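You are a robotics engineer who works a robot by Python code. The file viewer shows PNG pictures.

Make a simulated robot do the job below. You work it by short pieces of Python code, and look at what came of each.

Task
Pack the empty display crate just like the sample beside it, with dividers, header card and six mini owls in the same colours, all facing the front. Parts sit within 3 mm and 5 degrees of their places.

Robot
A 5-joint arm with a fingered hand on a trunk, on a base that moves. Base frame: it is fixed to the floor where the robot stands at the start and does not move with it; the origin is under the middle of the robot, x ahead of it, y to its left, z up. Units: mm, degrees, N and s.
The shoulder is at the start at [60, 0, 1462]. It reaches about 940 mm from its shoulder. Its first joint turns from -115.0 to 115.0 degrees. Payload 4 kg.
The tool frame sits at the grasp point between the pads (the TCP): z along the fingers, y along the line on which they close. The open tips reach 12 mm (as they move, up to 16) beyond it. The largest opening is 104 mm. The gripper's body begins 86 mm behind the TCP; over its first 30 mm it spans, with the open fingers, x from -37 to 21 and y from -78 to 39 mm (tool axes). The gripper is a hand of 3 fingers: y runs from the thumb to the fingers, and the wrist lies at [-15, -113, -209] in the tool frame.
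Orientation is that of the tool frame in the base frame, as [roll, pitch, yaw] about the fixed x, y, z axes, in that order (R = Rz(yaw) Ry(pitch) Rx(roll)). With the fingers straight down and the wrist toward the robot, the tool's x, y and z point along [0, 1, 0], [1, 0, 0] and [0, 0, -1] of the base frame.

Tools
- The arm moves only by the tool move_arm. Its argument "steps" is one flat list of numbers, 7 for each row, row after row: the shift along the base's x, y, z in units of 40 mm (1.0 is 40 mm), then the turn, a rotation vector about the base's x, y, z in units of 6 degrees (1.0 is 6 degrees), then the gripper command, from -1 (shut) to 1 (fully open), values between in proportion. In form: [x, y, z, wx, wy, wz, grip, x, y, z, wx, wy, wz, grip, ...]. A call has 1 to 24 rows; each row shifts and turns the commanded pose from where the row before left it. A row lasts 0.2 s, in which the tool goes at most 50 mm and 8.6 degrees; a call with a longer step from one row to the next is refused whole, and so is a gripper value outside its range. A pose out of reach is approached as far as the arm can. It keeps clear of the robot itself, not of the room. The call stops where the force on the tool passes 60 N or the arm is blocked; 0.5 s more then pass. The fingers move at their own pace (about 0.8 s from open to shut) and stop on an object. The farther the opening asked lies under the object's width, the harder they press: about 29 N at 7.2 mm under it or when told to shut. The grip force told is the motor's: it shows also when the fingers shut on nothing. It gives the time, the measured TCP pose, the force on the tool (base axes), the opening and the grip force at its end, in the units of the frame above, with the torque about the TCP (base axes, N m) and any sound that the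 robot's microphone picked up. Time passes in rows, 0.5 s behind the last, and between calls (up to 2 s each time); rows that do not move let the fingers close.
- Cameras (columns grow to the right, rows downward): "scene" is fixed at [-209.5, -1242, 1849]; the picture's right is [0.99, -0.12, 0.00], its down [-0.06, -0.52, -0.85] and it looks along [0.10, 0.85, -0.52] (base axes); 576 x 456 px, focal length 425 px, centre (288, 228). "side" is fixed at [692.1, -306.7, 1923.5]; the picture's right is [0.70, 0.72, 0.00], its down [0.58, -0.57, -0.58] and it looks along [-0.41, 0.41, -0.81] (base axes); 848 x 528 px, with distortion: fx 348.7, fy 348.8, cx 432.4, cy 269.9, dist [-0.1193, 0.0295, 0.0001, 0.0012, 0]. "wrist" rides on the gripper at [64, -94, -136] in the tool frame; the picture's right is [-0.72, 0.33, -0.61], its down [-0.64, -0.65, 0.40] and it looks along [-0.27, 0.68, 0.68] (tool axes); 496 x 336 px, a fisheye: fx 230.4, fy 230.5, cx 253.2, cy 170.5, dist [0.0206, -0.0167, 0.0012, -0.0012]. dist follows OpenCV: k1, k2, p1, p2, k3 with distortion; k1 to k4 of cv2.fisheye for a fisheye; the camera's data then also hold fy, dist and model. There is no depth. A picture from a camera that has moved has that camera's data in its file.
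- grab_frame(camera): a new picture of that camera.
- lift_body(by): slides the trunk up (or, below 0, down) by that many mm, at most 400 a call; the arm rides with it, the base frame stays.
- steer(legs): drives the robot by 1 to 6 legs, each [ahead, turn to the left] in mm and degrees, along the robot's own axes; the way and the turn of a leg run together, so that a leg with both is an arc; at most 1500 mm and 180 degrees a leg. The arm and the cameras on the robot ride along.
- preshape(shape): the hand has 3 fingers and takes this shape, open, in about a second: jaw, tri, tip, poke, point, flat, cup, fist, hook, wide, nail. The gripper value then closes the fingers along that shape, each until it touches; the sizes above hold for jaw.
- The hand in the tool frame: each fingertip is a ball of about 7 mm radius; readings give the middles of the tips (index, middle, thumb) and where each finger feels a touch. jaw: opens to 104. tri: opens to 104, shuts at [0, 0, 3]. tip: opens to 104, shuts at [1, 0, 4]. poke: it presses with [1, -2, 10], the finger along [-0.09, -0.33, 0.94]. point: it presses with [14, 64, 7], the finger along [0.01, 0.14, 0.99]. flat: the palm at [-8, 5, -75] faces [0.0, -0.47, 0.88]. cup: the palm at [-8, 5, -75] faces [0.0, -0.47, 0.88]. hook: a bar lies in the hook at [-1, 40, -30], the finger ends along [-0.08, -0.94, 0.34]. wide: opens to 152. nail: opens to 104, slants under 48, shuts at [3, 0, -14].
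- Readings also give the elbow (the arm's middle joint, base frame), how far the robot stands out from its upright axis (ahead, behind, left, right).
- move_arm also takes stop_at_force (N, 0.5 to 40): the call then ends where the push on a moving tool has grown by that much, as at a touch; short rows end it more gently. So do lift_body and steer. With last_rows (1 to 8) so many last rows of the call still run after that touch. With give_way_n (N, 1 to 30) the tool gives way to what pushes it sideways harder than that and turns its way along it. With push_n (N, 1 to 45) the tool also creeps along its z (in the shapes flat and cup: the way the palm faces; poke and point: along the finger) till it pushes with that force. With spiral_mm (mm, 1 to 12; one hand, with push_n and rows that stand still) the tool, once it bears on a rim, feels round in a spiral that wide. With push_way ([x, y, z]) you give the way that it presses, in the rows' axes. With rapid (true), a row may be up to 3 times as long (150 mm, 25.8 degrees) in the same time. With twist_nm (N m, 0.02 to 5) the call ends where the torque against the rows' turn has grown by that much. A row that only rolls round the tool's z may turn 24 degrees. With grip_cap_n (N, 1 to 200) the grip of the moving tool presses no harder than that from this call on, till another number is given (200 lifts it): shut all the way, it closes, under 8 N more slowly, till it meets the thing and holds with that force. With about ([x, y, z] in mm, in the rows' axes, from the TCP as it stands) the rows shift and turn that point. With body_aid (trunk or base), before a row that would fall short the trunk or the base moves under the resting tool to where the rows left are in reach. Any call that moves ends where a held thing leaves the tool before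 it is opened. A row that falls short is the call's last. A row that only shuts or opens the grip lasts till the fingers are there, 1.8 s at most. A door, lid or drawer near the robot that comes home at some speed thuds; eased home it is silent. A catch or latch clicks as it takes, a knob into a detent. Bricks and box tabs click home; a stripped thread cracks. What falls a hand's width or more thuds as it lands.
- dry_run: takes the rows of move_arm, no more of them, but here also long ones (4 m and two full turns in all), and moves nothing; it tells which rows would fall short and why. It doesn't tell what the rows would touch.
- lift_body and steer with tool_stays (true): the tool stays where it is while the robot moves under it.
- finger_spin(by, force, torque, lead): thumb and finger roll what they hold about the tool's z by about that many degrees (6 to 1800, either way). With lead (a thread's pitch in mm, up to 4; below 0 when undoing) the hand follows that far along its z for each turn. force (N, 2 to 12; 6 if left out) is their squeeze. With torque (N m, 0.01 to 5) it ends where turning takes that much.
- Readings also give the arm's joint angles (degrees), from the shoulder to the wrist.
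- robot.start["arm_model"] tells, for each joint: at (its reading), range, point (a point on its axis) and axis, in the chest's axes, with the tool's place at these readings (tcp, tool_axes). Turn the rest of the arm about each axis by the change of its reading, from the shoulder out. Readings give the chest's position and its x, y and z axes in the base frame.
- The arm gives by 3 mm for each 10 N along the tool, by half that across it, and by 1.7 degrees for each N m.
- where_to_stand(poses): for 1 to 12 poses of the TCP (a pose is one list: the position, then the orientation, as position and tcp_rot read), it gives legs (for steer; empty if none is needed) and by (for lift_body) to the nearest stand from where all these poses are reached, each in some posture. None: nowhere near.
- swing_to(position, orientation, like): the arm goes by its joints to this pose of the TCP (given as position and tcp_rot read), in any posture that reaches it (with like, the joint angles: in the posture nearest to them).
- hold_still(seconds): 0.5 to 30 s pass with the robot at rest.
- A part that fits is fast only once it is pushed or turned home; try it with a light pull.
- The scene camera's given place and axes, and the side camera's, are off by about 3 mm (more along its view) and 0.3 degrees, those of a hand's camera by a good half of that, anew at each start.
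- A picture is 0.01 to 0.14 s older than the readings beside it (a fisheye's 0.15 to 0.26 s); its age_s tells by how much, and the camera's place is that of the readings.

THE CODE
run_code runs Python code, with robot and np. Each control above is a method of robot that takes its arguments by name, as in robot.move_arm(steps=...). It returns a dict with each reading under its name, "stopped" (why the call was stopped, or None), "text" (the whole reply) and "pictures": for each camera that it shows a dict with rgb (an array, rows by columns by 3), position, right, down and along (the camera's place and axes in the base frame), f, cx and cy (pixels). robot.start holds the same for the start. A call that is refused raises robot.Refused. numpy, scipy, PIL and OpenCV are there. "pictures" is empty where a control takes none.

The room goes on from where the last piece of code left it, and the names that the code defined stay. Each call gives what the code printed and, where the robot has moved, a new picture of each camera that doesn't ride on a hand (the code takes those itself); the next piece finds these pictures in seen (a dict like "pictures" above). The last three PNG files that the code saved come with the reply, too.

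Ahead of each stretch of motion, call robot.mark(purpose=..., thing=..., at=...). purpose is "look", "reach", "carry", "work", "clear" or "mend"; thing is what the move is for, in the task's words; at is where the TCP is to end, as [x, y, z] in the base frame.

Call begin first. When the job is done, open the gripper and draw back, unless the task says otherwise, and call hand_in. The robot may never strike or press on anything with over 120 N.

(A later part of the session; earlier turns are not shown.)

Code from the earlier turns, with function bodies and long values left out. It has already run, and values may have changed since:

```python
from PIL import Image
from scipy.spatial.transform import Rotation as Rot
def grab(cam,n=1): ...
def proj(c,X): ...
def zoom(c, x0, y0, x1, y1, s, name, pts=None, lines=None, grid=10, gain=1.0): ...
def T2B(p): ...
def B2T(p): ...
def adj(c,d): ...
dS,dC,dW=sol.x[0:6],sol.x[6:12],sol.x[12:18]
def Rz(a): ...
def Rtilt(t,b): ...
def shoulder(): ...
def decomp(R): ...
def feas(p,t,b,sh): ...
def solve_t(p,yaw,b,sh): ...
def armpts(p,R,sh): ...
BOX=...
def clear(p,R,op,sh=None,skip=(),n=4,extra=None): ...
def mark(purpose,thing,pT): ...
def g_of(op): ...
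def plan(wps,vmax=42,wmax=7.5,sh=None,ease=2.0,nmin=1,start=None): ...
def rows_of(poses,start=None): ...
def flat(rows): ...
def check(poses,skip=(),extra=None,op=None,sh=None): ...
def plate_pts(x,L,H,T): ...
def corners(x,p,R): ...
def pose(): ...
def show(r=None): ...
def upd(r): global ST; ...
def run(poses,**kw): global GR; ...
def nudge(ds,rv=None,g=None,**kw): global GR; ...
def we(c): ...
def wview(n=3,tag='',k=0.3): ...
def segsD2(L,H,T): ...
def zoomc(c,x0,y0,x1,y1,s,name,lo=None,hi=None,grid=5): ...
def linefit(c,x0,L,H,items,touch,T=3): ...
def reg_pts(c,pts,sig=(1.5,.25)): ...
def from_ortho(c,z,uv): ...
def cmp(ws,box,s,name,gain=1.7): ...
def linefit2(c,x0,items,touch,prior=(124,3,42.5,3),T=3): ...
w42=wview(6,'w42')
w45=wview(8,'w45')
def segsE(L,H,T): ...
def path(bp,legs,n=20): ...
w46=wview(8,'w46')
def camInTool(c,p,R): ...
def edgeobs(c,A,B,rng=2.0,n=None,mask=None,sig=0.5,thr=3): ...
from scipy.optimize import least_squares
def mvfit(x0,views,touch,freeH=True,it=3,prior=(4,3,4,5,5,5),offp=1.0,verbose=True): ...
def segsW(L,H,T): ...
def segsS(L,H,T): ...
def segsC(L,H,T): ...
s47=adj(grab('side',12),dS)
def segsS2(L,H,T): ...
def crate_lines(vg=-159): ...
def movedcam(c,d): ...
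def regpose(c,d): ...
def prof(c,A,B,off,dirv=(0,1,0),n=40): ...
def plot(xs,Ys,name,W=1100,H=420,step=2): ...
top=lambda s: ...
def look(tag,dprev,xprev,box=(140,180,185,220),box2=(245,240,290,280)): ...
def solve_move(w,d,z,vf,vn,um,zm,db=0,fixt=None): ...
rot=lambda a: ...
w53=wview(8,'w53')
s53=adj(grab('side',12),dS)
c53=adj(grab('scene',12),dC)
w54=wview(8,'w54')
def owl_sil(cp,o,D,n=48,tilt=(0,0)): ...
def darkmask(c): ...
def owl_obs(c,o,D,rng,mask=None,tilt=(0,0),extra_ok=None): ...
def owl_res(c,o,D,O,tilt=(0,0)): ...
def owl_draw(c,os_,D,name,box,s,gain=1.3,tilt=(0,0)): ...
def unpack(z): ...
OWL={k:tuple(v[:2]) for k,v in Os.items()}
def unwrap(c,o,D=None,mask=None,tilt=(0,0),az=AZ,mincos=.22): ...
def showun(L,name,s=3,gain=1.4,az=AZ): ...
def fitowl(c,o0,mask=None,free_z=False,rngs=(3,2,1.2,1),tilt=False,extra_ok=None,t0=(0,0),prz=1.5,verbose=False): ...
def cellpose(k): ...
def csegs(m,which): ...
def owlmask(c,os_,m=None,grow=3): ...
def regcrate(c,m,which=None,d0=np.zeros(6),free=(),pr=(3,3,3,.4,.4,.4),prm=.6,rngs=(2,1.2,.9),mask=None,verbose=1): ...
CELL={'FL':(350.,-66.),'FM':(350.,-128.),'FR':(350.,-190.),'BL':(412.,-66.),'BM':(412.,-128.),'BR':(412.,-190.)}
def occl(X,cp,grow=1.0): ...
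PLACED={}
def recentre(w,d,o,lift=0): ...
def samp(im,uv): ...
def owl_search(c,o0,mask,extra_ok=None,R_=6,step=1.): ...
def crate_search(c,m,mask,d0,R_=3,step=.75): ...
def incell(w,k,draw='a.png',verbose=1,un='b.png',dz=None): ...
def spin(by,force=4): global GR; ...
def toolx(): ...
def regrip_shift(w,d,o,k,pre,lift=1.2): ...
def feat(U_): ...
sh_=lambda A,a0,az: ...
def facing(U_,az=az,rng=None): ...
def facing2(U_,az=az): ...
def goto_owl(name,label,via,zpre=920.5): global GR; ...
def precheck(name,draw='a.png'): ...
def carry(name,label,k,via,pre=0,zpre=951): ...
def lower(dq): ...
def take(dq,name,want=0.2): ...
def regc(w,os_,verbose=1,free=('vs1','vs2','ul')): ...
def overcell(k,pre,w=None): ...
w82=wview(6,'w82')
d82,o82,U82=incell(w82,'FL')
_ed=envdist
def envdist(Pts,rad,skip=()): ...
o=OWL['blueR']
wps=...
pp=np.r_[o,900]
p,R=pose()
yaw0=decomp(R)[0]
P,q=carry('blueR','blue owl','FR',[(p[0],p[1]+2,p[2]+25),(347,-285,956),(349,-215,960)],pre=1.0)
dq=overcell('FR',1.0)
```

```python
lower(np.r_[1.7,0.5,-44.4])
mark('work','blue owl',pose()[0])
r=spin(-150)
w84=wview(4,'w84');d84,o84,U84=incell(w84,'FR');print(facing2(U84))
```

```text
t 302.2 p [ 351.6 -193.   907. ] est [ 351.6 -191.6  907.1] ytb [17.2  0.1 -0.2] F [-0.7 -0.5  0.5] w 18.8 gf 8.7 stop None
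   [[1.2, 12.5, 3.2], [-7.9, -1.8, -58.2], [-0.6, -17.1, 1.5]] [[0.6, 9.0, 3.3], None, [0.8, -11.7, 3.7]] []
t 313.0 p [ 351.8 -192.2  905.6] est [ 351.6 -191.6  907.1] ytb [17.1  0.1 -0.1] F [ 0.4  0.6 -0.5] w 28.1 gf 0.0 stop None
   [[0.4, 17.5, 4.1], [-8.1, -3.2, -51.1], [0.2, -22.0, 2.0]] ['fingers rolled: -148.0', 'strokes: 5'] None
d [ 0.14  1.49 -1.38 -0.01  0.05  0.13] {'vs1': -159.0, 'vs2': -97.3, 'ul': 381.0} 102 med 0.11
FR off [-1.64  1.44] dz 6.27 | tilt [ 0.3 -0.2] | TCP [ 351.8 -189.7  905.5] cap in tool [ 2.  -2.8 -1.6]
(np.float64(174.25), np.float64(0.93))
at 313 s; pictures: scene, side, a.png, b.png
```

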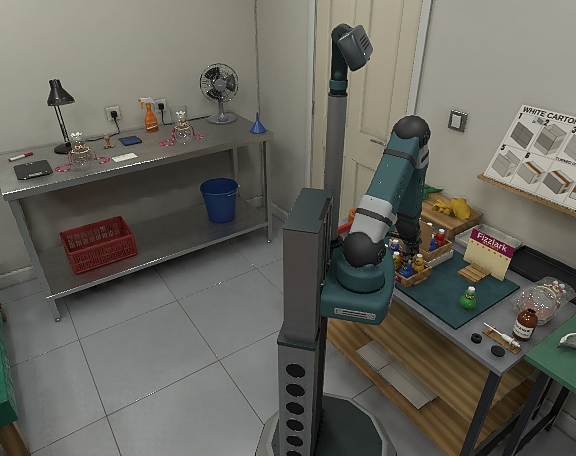

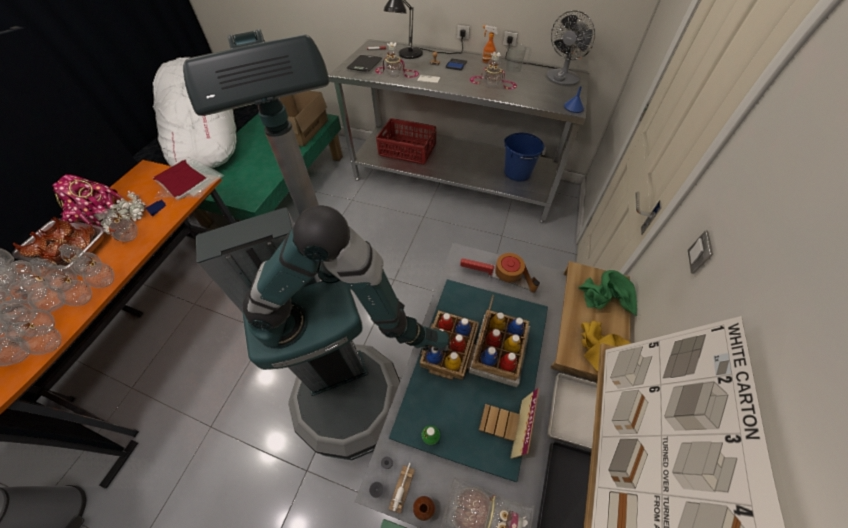

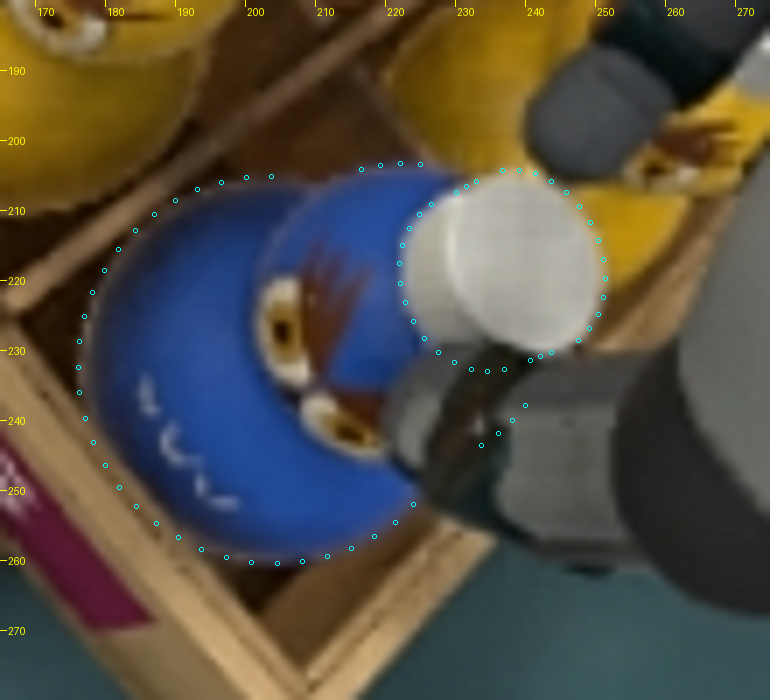

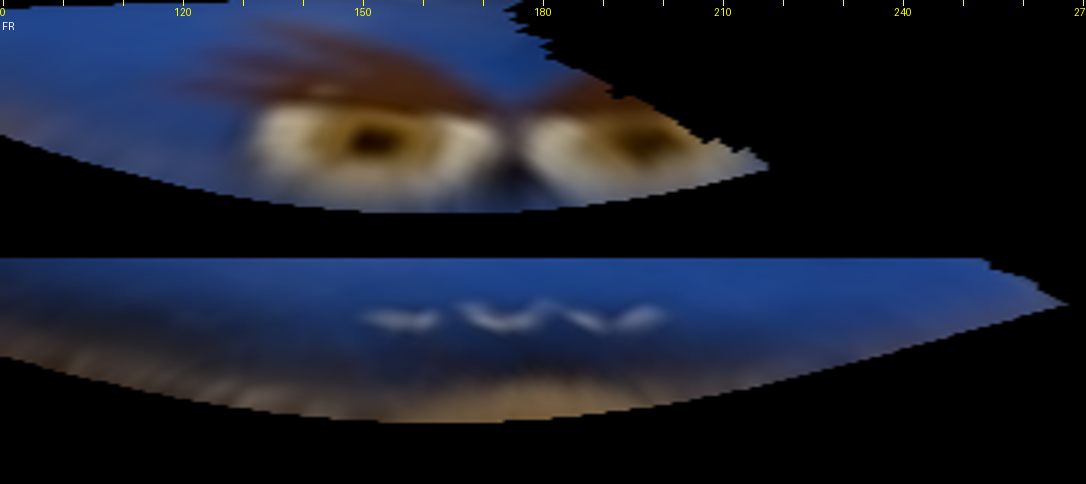

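```python
r=spin(-6)
w85=wview(4,'w85');d85,o85,U85=incell(w85,'FR');print(facing2(U85))
```

```text
t 318.4 p [ 351.8 -192.2  905.6] est [ 351.7 -191.4  906.9] ytb [17.2  0.1 -0.2] F [ 0.2  0.4 -0.9] w 21.6 gf 0.1 stop None
   [[0.4, 17.5, 4.1], [-8.8, -2.8, -47.5], [-0.8, -20.4, 2.9]] ['fingers rolled: -4.0', 'strokes: 1'] None
d [ 0.11  1.31 -1.17  0.    0.07  0.15] {'vs1': -159.0, 'vs2': -97.3, 'ul': 381.0} 101 med 0.11
FR off [-1.08  1.52] dz 5.95 | tilt [0.3 0. ] | TCP [ 351.7 -189.7  905.5] cap in tool [ 2.  -2.2 -1.2]
(np.float64(179.75), np.float64(0.93))
at 318 s; pictures: scene, side, a.png, b.png
```

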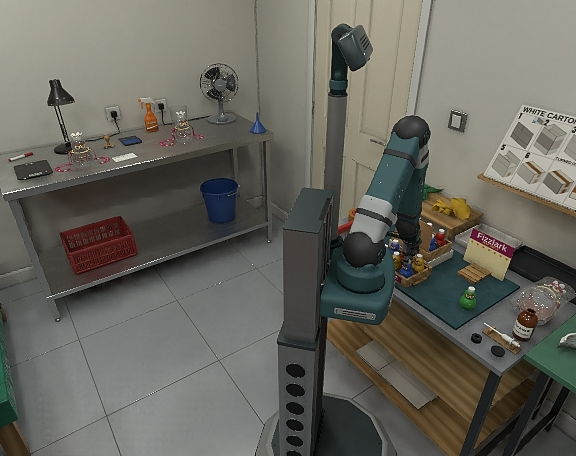

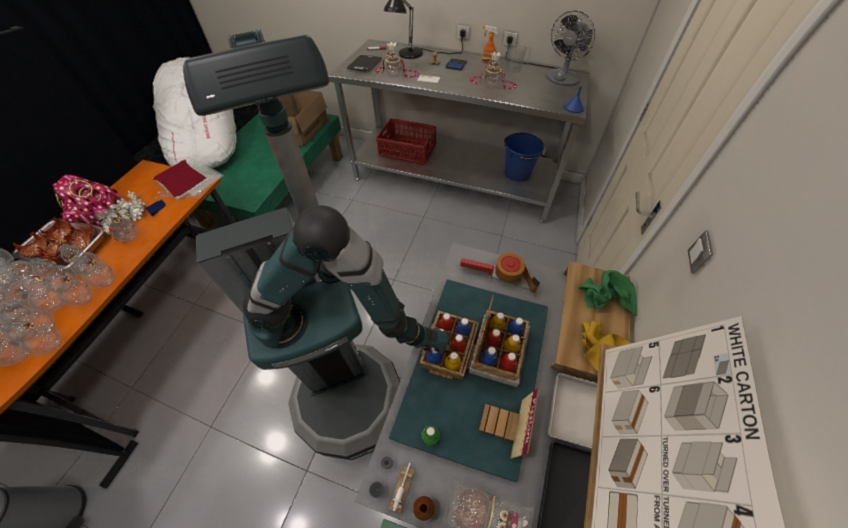

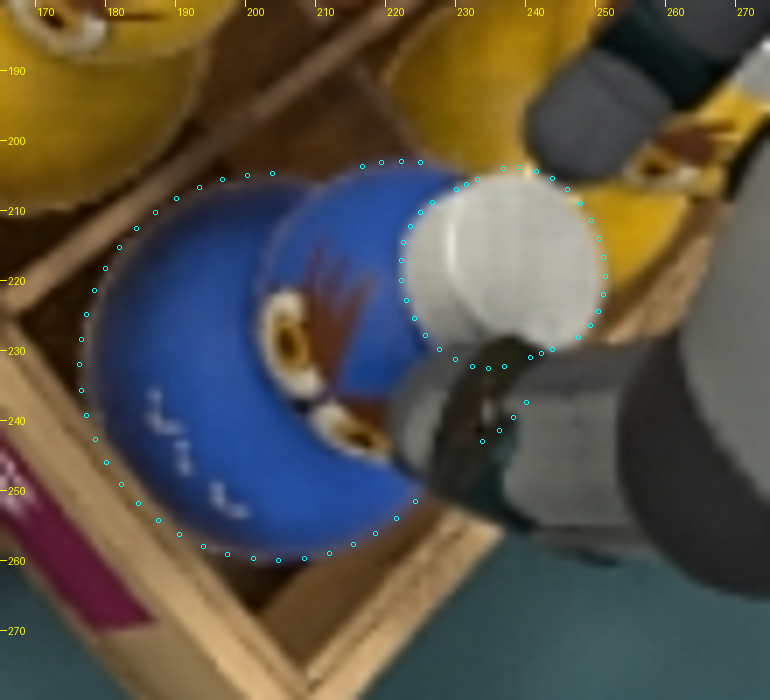

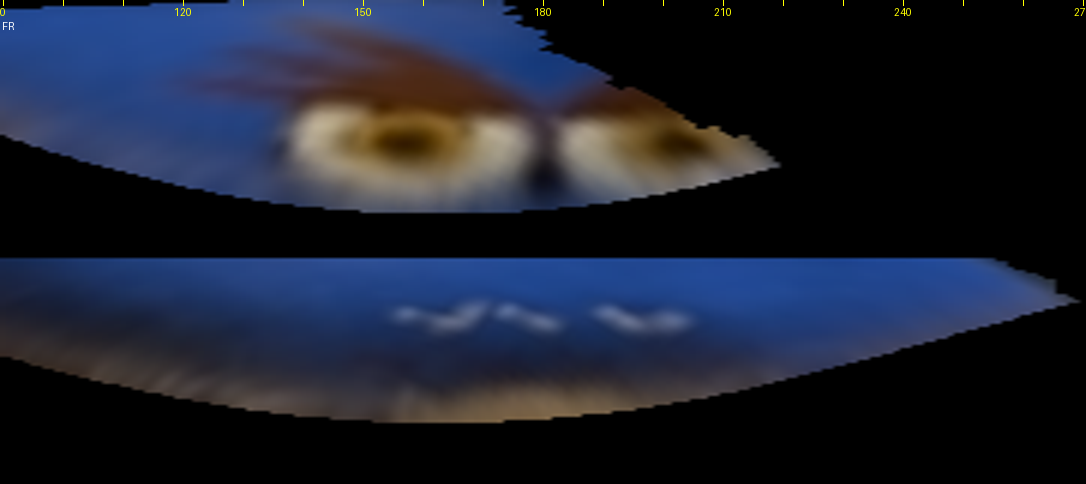

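```python
PLACED['FR']=o85;OWL['FR']=tuple(o85[:2])
def camT(c):
    d=dict(c);d['position']=B2T(c['position'])
    for k in('right','down','along'): d[k]=B2T(c[k])
    return d
def mkx(top,yaw,t,b,L,H): return np.r_[top,np.degrees(Rot.from_matrix(Rz(yaw)@Rtilt(t,b)).as_rotvec()),L,H]
def drawplate(c,x,name,box,s,T=3):
    P_=plate_pts(x,0,0,0);L,H=x[6:8]
    zoom(camT(c),*box,s,name,gain=1.4,lines=[[P_(L/2,n,0),P_(-L/2,n,0),P_(-L/2,n,H),P_(L/2,n,H),P_(L/2,n,0)] for n in(-T/2,)]+[[P_(L/2,T/2,0),P_(-L/2,T/2,0)]])
xh=mkx([664,-324,962],0,0,-3.5,178,150);xsh=mkx([480,-95.5,1004],0,0,0,181,150)
drawplate(we(w42),xh,'a.png',(160,10,400,200),5)
drawplate(we(w54),xsh,'b.png',(0,0,180,180),6)
drawplate(we(w46),xsh,'c.png',(220,40,340,160),8)
```

```text
at 318 s; pictures: a.png, b.png, c.png
```

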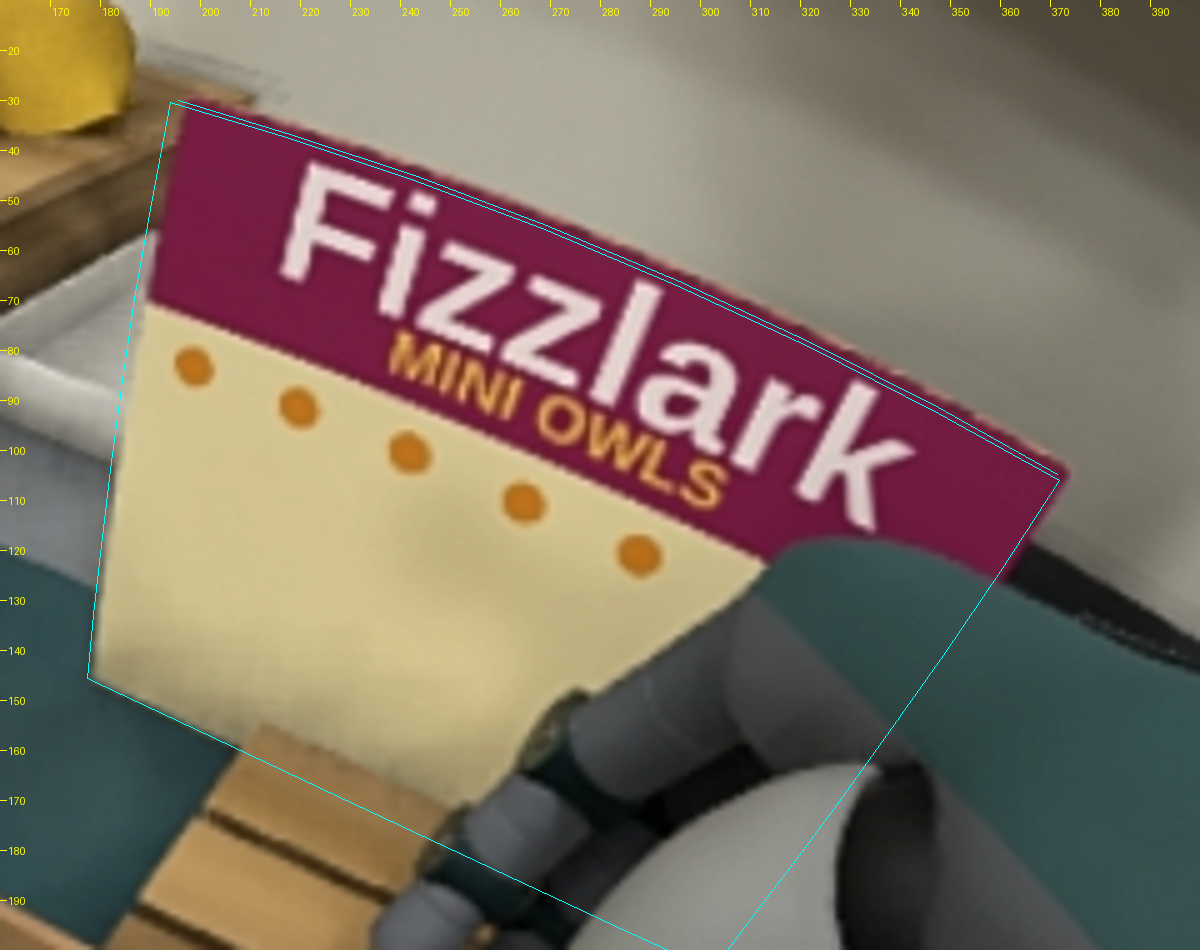

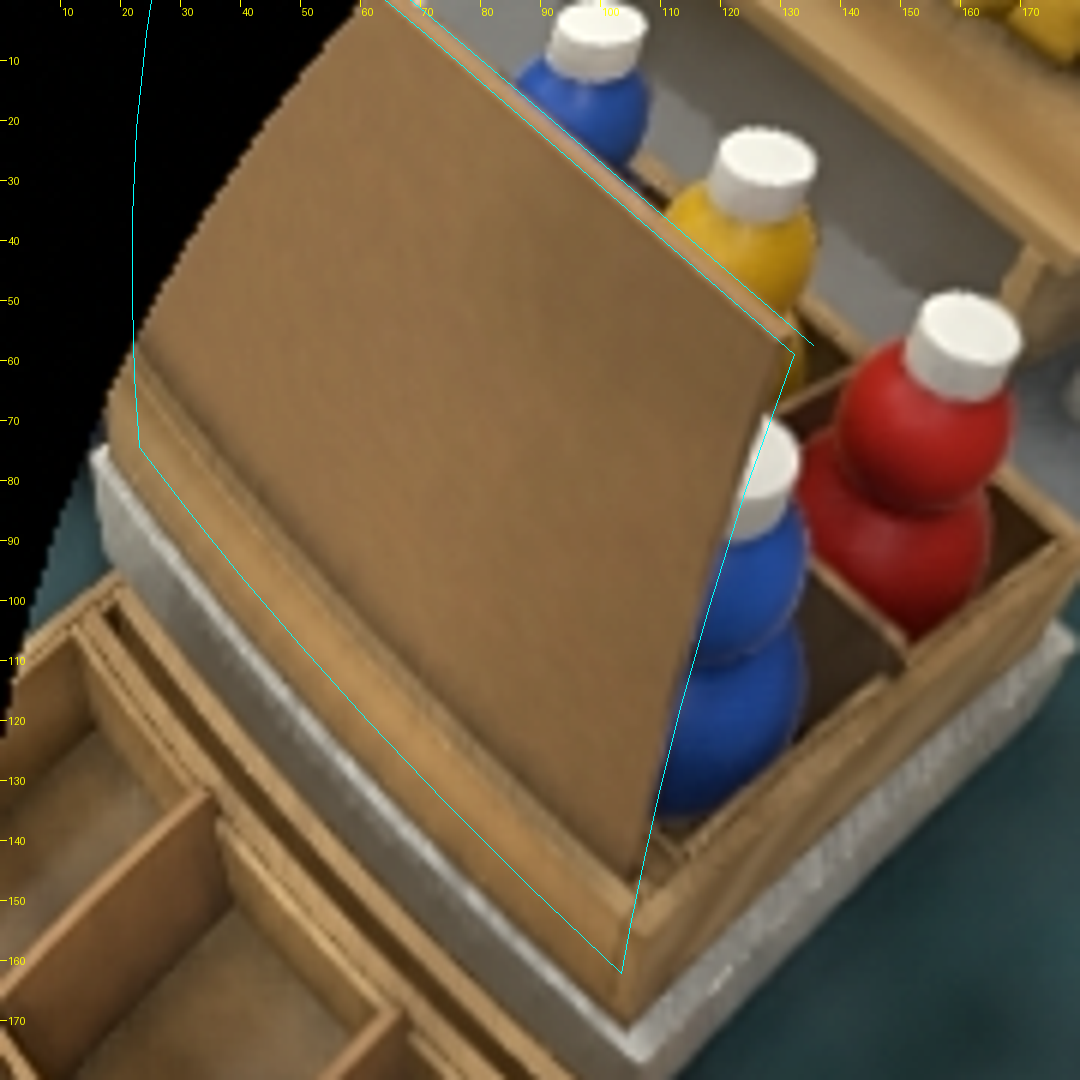

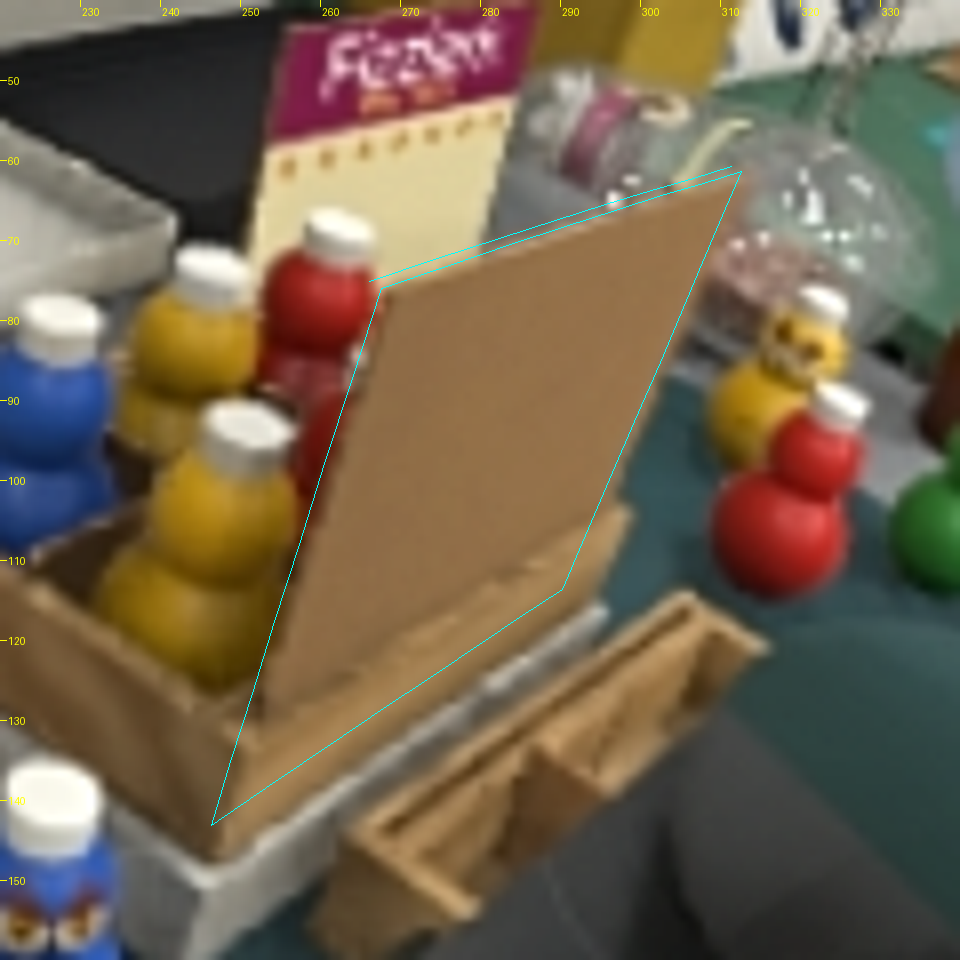

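```python
def roomfit(x0,views,prior=(5,5,5,3,3,3),it=4,offp=.8,LH=(3,3)):
    z=np.r_[x0[:8],np.zeros(2*len(views))]
    for k in range(it):
        obs=[]
        for j,(c,sf,m,sg) in enumerate(views):
            c2=dict(c);c2['cx']=c['cx']+z[8+2*j];c2['cy']=c['cy']+z[9+2*j];P_=plate_pts(z,0,0,0)
            H_,W_=c['rgb'].shape[:2];mk=np.ones((H_+900,W_+900),bool);mk[2:H_-2,2:W_-2]=False if m is None else m[2:H_-2,2:W_-2]
            for i,(a,b) in enumerate(sf(z[6],z[7],3)):
                for s,uv,nn,g in edgeobs(c2,P_(*a),P_(*b),rng=(2.8,2,1.2,1)[k] if c.get('model')=='fisheye' else 1.,mask=mk,n=25,thr=6): obs.append((j,i,s,*uv,*nn,sg))
        O=np.array(obs)
        def res(z,raw=False):
            Rm=Rot.from_rotvec(np.radians(z[3:6])).as_matrix();r=np.zeros(len(O))
            for j,(c,sf,m,sg) in enumerate(views):
                S_=np.array(sf(z[6],z[7],3),float);k_=O[:,0]==j;Oj=O[k_];ii=Oj[:,1].astype(int)
                X=(S_[ii,0]+Oj[:,2:3]*(S_[ii,1]-S_[ii,0]))@Rm.T+z[:3]
                r[k_]=((proj(c,X)+z[8+2*j:10+2*j]-Oj[:,3:5])*Oj[:,5:7]).sum(1)
            if raw: return r
            return np.r_[r/O[:,7],(z[:3]-x0[:3])/np.array(prior[:3]),(Rot.from_rotvec(np.radians(z[3:6]))*Rot.from_rotvec(np.radians(x0[3:6])).inv()).as_rotvec()*57.3/np.array(prior[3:]),(z[6:8]-x0[6:8])/np.array(LH),z[8:]/offp]
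        z=least_squares(res,z,loss='soft_l1',f_scale=1.5).x
    r=res(z,True);print('top',z[:3].round(1),np.round(decomp(Rot.from_rotvec(np.radians(z[3:6])).as_matrix()),2),'LH',z[6:8].round(1),z[8:].round(1))
    for j in range(len(views)): print('  ',j,[(int((k_:=(O[:,0]==j)&(O[:,1]==i)).sum()),round(float(np.median(r[k_])),2),round(float(r[k_].std()),2)) for i in np.unique(O[O[:,0]==j,1])])
    return z[:8]
def sgH(side,bottom=True,hmax=None,ends=(1,-1)):
    def f(L,H,T):
        h=H-4 if hmax is None else hmax;S_=[((L/2-4,T/2,0),(-L/2+4,T/2,0))]
        for e in ends: S_.append(((e*L/2,(T/2 if side*e>0 else -T/2),4),(e*L/2,(T/2 if side*e>0 else -T/2),h)))
        if bottom: S_+=[((L/2-4,-T/2,H),(55,-T/2,H)),((-L/2+4,-T/2,H),(-55,-T/2,H))]
        return S_
    return f
s85=adj(grab('side',6),dS);c85=adj(grab('scene',6),dC)
xh1=roomfit(xh+[0,-1,1,0,0,0,0,0],[(camT(we(w42)),sgH(0),darkmask(w42),.7),(camT(we(w45)),sgH(-1),darkmask(w45),.7),(camT(we(w54)),sgH(0),darkmask(w54),.7),(camT(s85),sgH(-1),None,.5),(camT(c85),sgH(-1),None,.7)])
xs1=roomfit(mkx([480,-95.5,1004],0,0,0,178,150),[(camT(we(w54)),sgH(-1,False,105,(-1,)),darkmask(w54),.7),(camT(we(w46)),sgH(1,False,105),None,.7),(camT(we(w53)),sgH(1,False,105),darkmask(w53),.7),(camT(we(w45)),sgH(-1,False,105,(-1,)),darkmask(w45),.7),(camT(c53),sgH(-1,False,100),None,.7)],LH=(1,.01))
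print(corners(xh1,np.zeros(3),np.eye(3)).round(1));print(corners(xs1,np.zeros(3),np.eye(3)).round(1))
# profile of the hand, from the scene camera while it held the last divider
u,v=proj(s53,T2B([310,130,1010])).astype(int)
zoom(s47,405,285,465,360,12,'a.png',gain=1.5)
```

```text
top [ 662.2 -326.3  964.9] [-0.   -0.11 -3.52] LH [176.  149.3] [ 0.1  0.5  0.3  0.7 -0.6 -0.6  0.1  0.3  0.2  0.6]
   0 [(22, -0.05, 0.25), (25, 0.04, 0.32), (25, 0.01, 0.12)]
   1 [(25, 0.04, 0.46), (24, 0.01, 0.29), (25, -0.09, 0.26), (25, -0.15, 0.09), (25, -0.1, 0.13)]
   2 [(15, 0.07, 0.11), (25, -0.06, 0.21), (9, 0.44, 0.61), (25, -0.02, 0.06), (25, 0.06, 0.1)]
   3 [(24, -0.07, 0.66), (25, 0.07, 0.37), (24, 0.02, 0.29), (25, 0.1, 0.08), (25, -0.02, 0.03)]
   4 [(25, 0.03, 0.45), (24, -0.05, 0.29), (25, 0.04, 0.29), (25, 0.02, 0.06), (25, -0.04, 0.06)]
top [ 477.2  -96.2 1006.7] [ 0.21 -0.46 -0.31] LH [178.1 150. ] [ 0.1  0.  -0.1  1.1  1.3 -1.3  0.9  1.   0.1  0.4]
   0 [(11, -0.0, 0.11), (25, 0.03, 0.38)]
   1 [(25, 0.05, 0.6), (24, 0.09, 0.45), (25, -0.2, 0.43)]
   2 [(25, 0.42, 0.57), (23, 0.02, 0.42), (23, -0.15, 0.62)]
   3 [(8, -0.12, 0.59), (25, 0.07, 0.43)]
   4 [(24, -0.07, 0.29), (25, 0.16, 0.5), (25, 0.03, 0.28)]
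[[ 653.1 -238.   816. ]
 [ 653.  -414.   815.7]
 [ 662.2 -238.3  965.1]
 [ 662.2 -414.3  964.7]]
[[ 476.1   -6.   857.5]
 [ 476.7 -184.1  856. ]
 [ 476.9   -7.2 1007.5]
 [ 477.5 -185.3 1006. ]]
at 318 s; pictures: a.png
```

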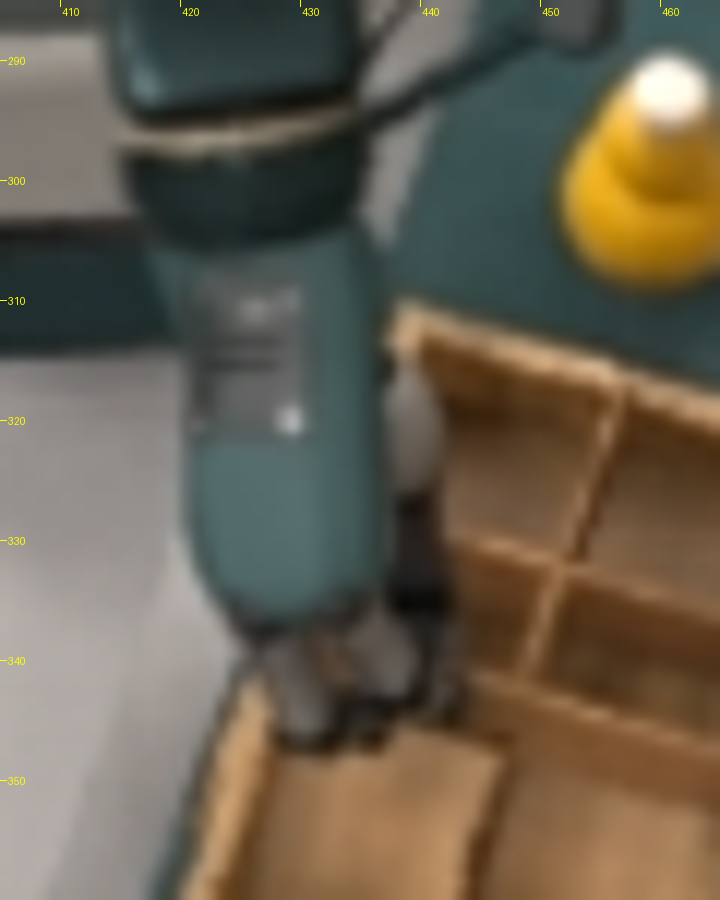

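```python
BOX['shdr']=(475.7,479,-185.5,-6,810.,1007)
for k,(a,b,z0,z1) in dict(hdr0=(651.5,658,810,870),hdr1=(654.5,661,870,915),hdr2=(657.5,664,915,965)).items(): BOX[k]=(a,b,-414.5,-238,z0,z1)
p,R=pose()
mark('clear','blue owl',[372,-240,968])
wps=[(p[0],p[1],p[2]+18,0,0,g_of(38)),(p[0]+4,p[1]-14,948,0,0,g_of(55)),(372,-240,968,0,0,g_of(80))]
P=[(p+[0,0,.5],feas(p,0,0,shoulder())[0],g_of(34))]+plan(wps,vmax=30,ease=2);check(P[2:])
r=run(P)
mark('reach','header card',[662,-397,956])
r=upd(robot.preshape(shape='jaw'));GR=1.0;show()
w86=wview(6,'w86')
s86=adj(grab('side',8),dS)
Image.fromarray(np.clip(w86['f32']*1.5,0,255).astype(np.uint8)).crop((20,60,300,300)).resize((1260,1080),Image.BICUBIC).save('a.png')
```

```text
4 rows; clearance [(22.9, 'BR', 'tip', 0), (24.5, 'FR', 'ttip', 0), (48.5, 'FM', 'tip', 0), (49.4, 'BM', 'tip', 0), (55.2, 'shdr', 'finger', 3), (85.0, 'sample', 'tip', 3)] wrist dist 309
t 320.1 p [ 371.2 -240.1  969.2] est [ 371.8 -240.   968.3] ytb [ 9.9 -0.1  0.1] F [-0.1 -0.3  0.4] w 79.9 gf 0.1 stop None
   [[0.1, 46.5, 4.5], [-9.4, -4.4, -46.6], [0.1, -47.3, 3.0]] None []
t 320.9 p [ 371.5 -240.   968.9] est [ 371.8 -240.   968.3] ytb [ 9.9 -0.1  0.1] F [0.1 0.2 0.5] w 101.4 gf 0.1 stop None
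at 321 s; pictures: scene, side, a.png
```

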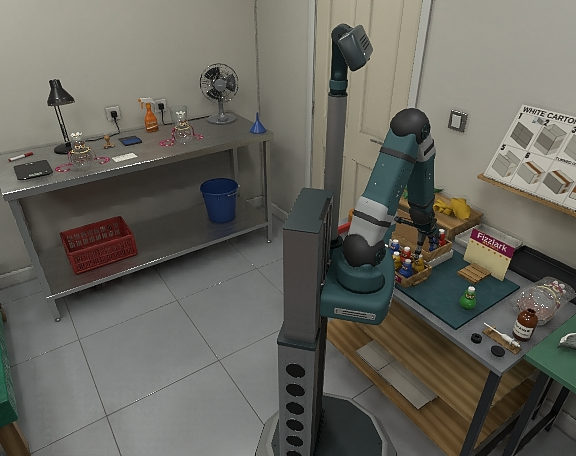

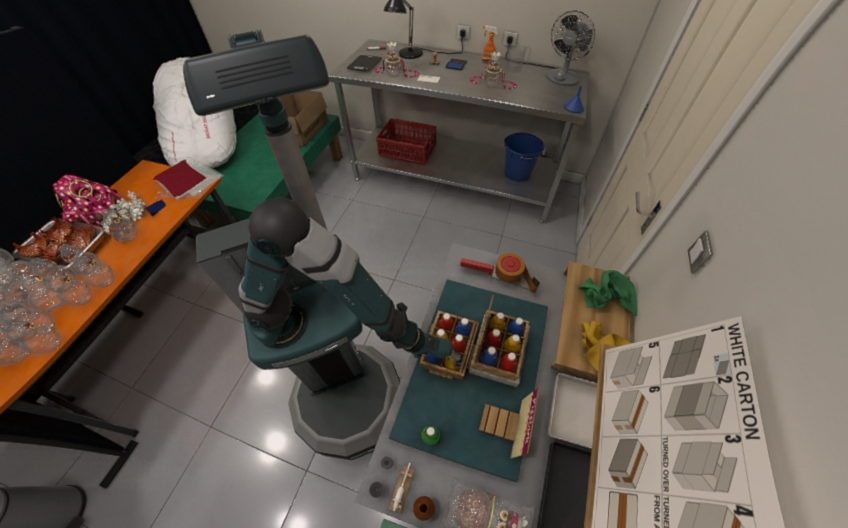

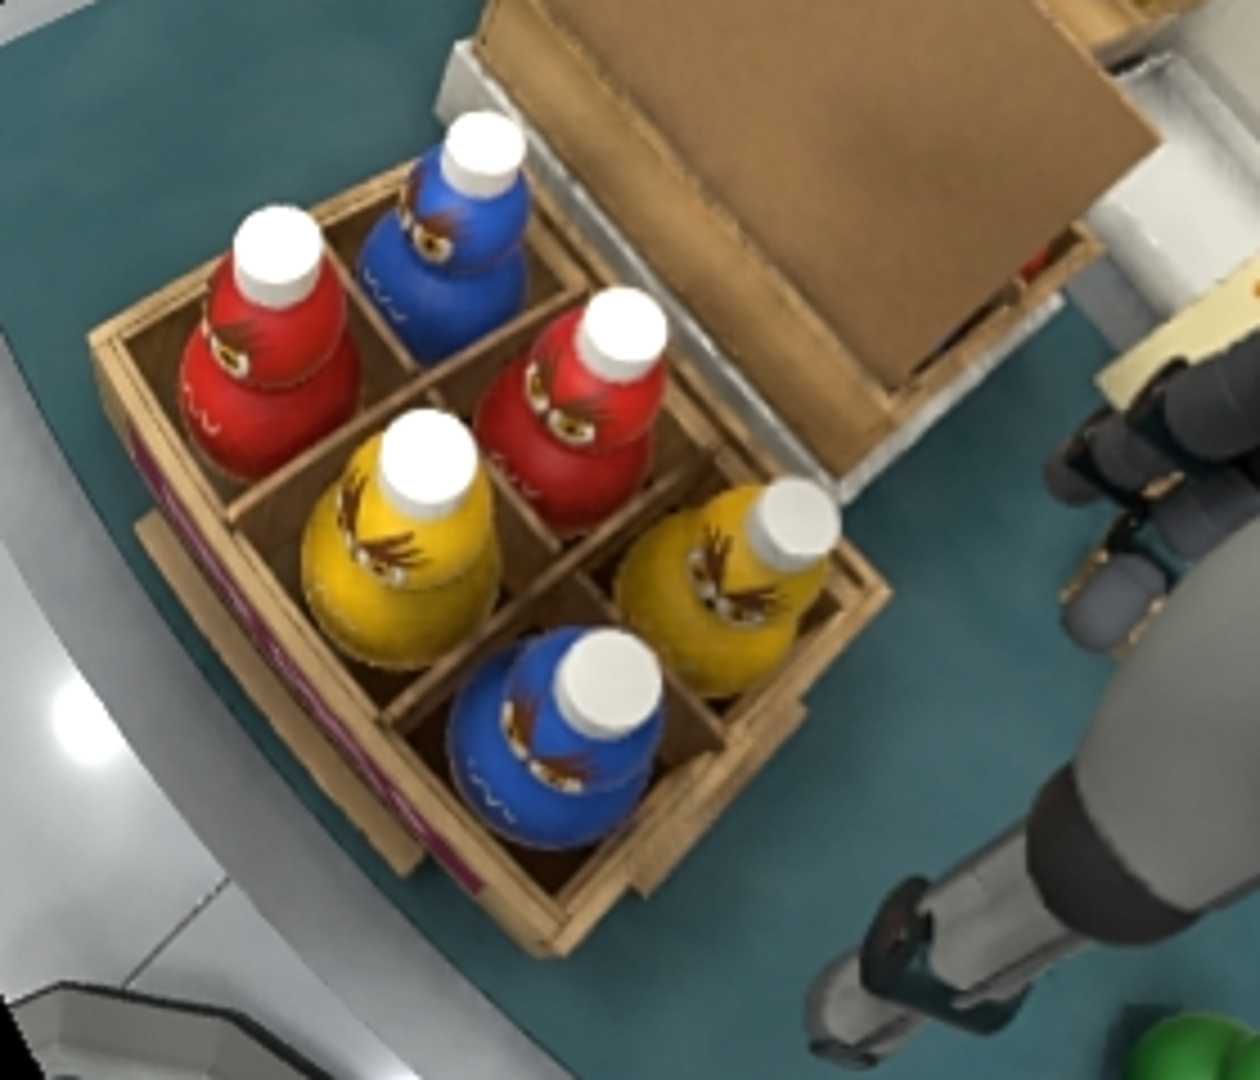

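```python
def allowls(w,name='a.png'):
    d,m,hm=regc(w,list(PLACED.values()));cr=movedcam(we(w),d);cp=B2T(cr['position']);L=[];az=np.arange(120,241.);pts=[];res={}
    for k in('FL','FM','FR','BL','BM','BR'):
        o0=np.r_[PLACED[k][:2],5.5];near=[v for kk,v in PLACED.items() if kk!=k and np.linalg.norm(v[:2]-cp[:2])<np.linalg.norm(o0[:2]-cp[:2])]
        mk=owlmask(cr,near,hm,grow=2);eo=lambda P_,nm,cp:occl(P_,cp)
        try:
            z=fitowl(cr,owl_search(cr,o0,mk,eo,R_=3),mk,free_z=True,extra_ok=eo,rngs=(1.5,1.1,1),prz=.5);zt=fitowl(cr,z[:3],mk,tilt=True,extra_ok=eo,rngs=(1.2,1))
            U_=unwrap(cr,zt[:3],mask=mk,az=az,tilt=zt[3:]);L.append((k,U_));res[k]=z
            print(k,'off',(z[:2]-CELL[k]).round(2),'dz',z[2].round(1),'tilt',zt[3:].round(1),'facing',[float(x) for x in facing2(U_,az)])
        except Exception as e: print(k,'failed',e)
    showun(L,name,s=3,az=az);return res
res86=allowls(w86)
```

```text
d [1.53 1.43 0.28 0.11 0.18 0.21] {'vs1': -159.4, 'vs2': -97.0, 'ul': 381.3} 128 med 0.12
FL off [ 2.13 -1.53] dz 4.6 tilt [-0.3 -1.6] facing [176.5, 0.94]
FM off [ 0.78 -2.19] dz 6.9 tilt [0.3 0.4] facing [180.5, 0.91]
FR off [-0.15  0.55] dz 7.1 tilt [0.6 0.3] facing [179.0, 0.9]
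BL off [ 0.99 -1.41] dz 5.3 tilt [0.5 0.1] facing [179.5, 0.91]
BM off [-1.07 -1.37] dz 5.8 tilt [1.4 0.9] facing [181.75, 0.94]
BR off [ 0.44 -1.11] dz 5.6 tilt [ 0.7 -0. ] facing [181.75, 0.94]
at 321 s; pictures: a.png
```

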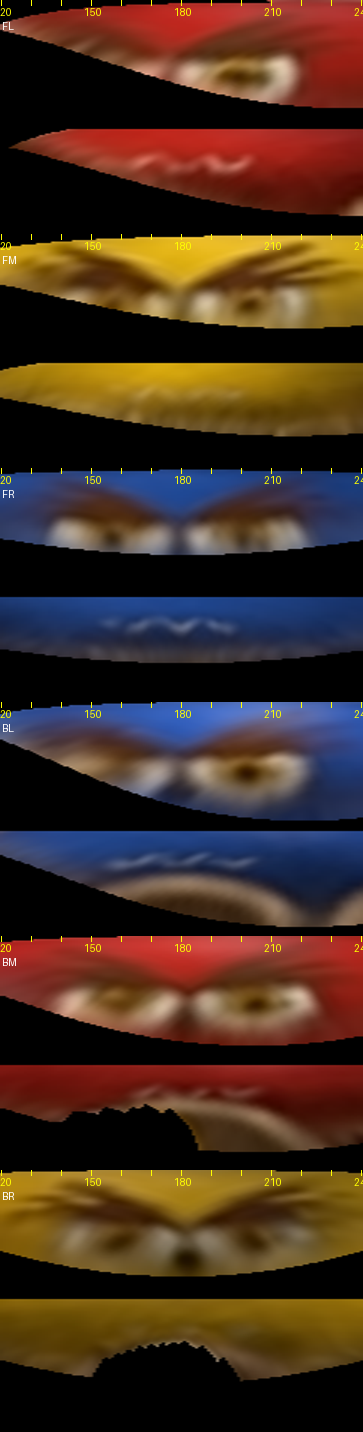

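```python
sh=shoulder();pg=np.array([661.6,-397.0,956.]);tg=solve_t(pg,0,-3.5,sh);print(tg,armpts(pg,feas(pg,tg,-3.5,sh)[0],sh)[2])
pp=pg+[1.8,0,29]
wps=[(420,-300,985,1,-.5,g_of(60)),(560,-380,1003,3.5,-2.5,g_of(28)),(648,-396,998,tg,-3.5,g_of(22)),(*pp,tg,-3.5,g_of(22))]
P=plan(wps,vmax=42,ease=2.5);check(P)
print(clear(pg,feas(pg,tg,-3.5,sh)[0],20,sh,skip=('hdr2',)))
mark('reach','header card',pg)
r=run(P+[P[-1]])
w87=wview(6,'w87');s87=adj(grab('side',16),dS)
xh2=roomfit(xh1,[(camT(we(w87)),lambda L,H,T:[((L/2-4,T/2,0),(-30,T/2,0)),((L/2,-T/2,4),(L/2,-T/2,H-4)),((L/2-4,-T/2,H),(50,-T/2,H)),((-L/2+4,-T/2,H),(-50,-T/2,H)),((-L/2,-T/2,40),(-L/2,-T/2,H-4))],darkmask(w87),.5)],prior=(2,2,1.5,.5,.5,.5),offp=.02,LH=(.7,.7))
drawplate(we(w87),xh2,'a.png',(80,40,330,300),4)
```

```text
4.4024188682437115 606.5516769592953
11 rows; clearance [(15.1, 'hdr2', 'ttip', 10), (52.7, 'shdr', 'finger', 0), (60.1, 'BR', 'tip', 0), (60.6, 'hdr1', 'tip', 10), (79.4, 'FR', 'ttip', 0), (80.9, 'sowls', 'tip', 0)] wrist dist 608
[(32.6, 'hdr1', 'tip'), (76.1, 'hdr0', 'tip'), (77.6, 'bag', 'tip'), (118.1, 'rack', 'tip')]
t 323.9 p [ 662. -399.  984.] est [ 663.  -397.5  984.7] ytb [-0.08  4.41 -3.59] F [-0.5  0.3  1. ] w 19.3 gf 0.1 stop None
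   [[6.3, 17.4, 3.6], [-11.4, 18.3, 3.8], [-0.4, -19.2, 3.0]] None []
top [ 666.3 -324.1  961.3] [-0.   -0.35 -4.12] LH [176.2 148.2] [-0. -0.]
   0 [(25, -0.07, 0.14), (25, -0.05, 0.21), (25, 0.07, 0.08), (25, 0.01, 0.06), (25, 0.1, 0.25)]
at 324 s; pictures: scene, side, a.png
```

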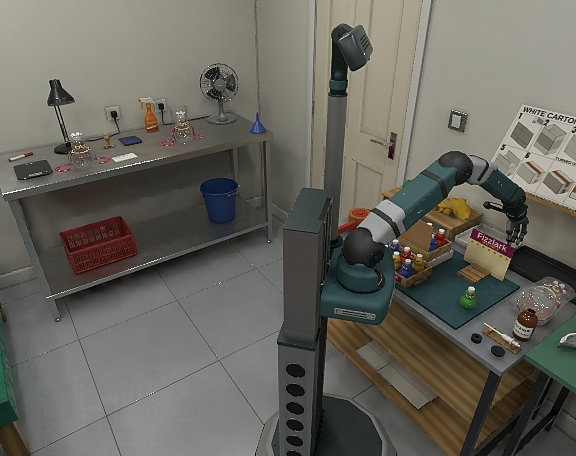

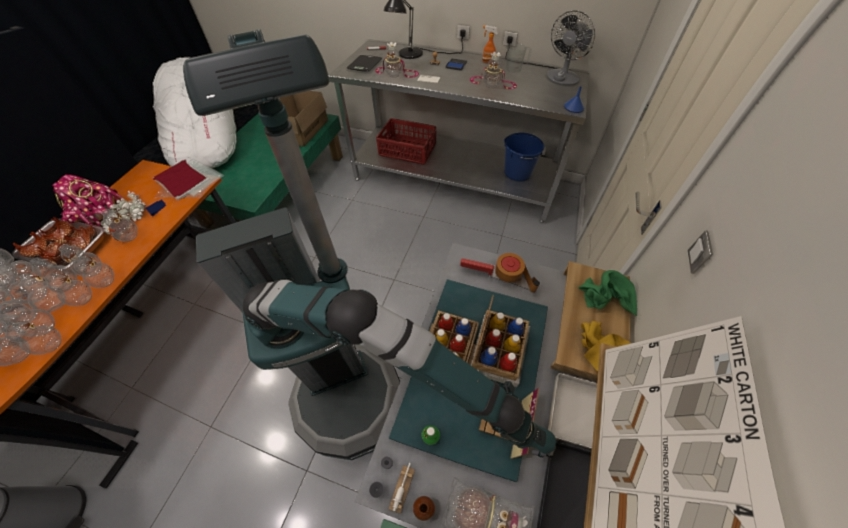

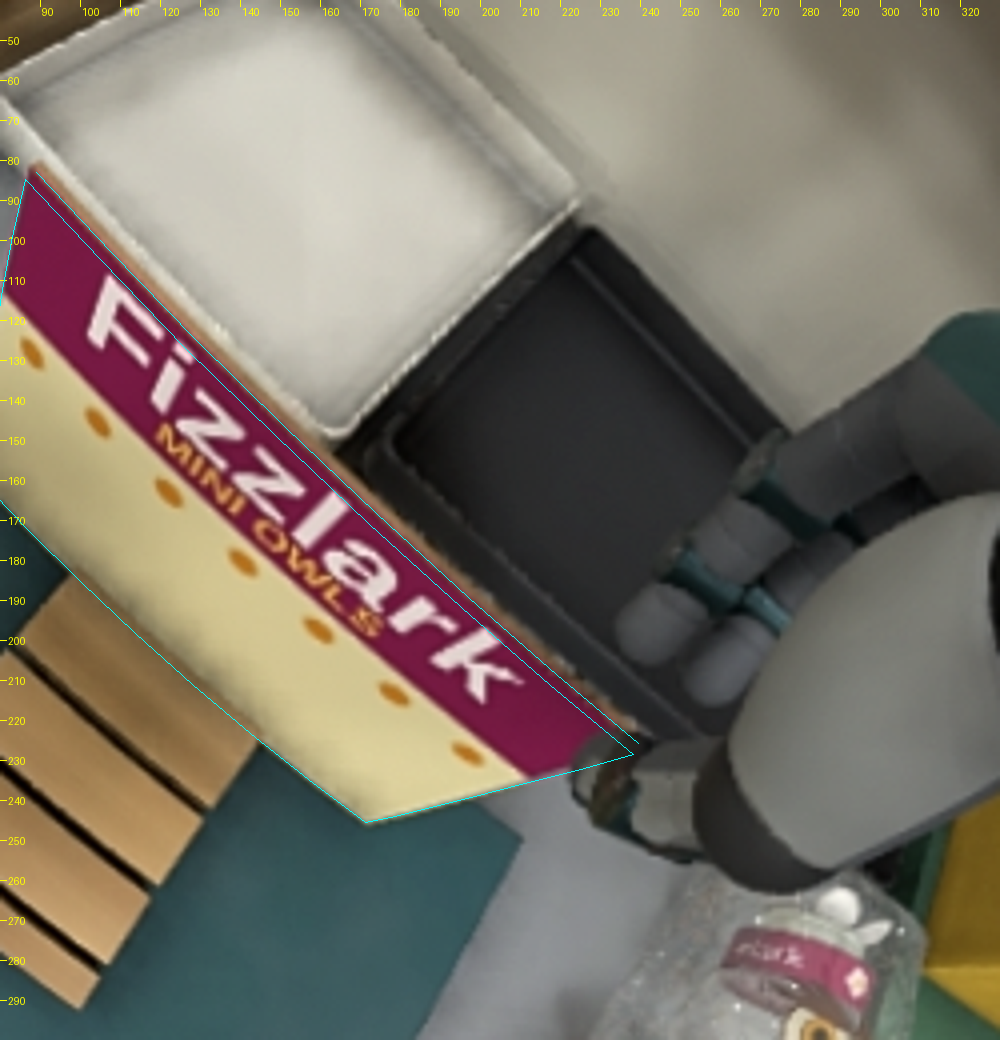

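```python
def sgHW(L,H,T): return [((L/2-4,T/2,0),(-40,T/2,0)),((L/2-4,-T/2,0),(-55,-T/2,0)),((L/2,-T/2,4),(L/2,-T/2,H-4)),((L/2-4,-T/2,H),(50,-T/2,H)),((-L/2+4,-T/2,H),(-50,-T/2,H)),((-L/2,-T/2,30),(-L/2,-T/2,H-4))]
_eo=edgeobs
def roomfit2(x0,c,sf,m,**kw):
    global edgeobs
    edgeobs=lambda c,A,B,rng=1,**k:_eo(c,A,B,rng=min(rng,1.1),**k)
    try: return roomfit(x0,[(c,sf,m,.5)],**kw)
    finally: edgeobs=_eo
x0_=xh2.copy();x0_[2]+=2.8;x0_[0]+=1.2;x0_[7]+=2
xh2=roomfit2(x0_,camT(we(w87)),sgHW,darkmask(w87),prior=(3,3,3,.7,.7,.7),offp=.02,LH=(1,1))
p,R=pose();cn=corners(xh2,np.zeros(3),np.eye(3));print(cn.round(1),((cn-p)@R).round(1))
drawplate(we(w87),xh2,'a.png',(50,60,280,270),5)
u,v=proj(s87,T2B([662,-330,960])).astype(int)
drawplate(s87,xh2,'b.png',(u-30,v-40,u+30,v+40),12)
```

```text
top [ 667.8 -323.6  963.7] [-0.07 -0.13 -4.77] LH [176.6 149.5] [-0.  0.]
   0 [(25, -0.05, 0.23), (25, 0.03, 0.13), (25, -0.03, 0.17), (25, 0.05, 0.07), (25, 0.03, 0.07), (24, 0.02, 0.15)]
[[ 655.5 -234.9  814.9]
 [ 655.2 -411.5  814.5]
 [ 667.9 -235.2  963.9]
 [ 667.6 -411.9  963.5]] [[175.3   3.4 157.3]
 [ -0.7   3.3 171.3]
 [163.5   6.5   8.2]
 [-12.6   6.4  22.3]]
at 324 s; pictures: a.png, b.png
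```

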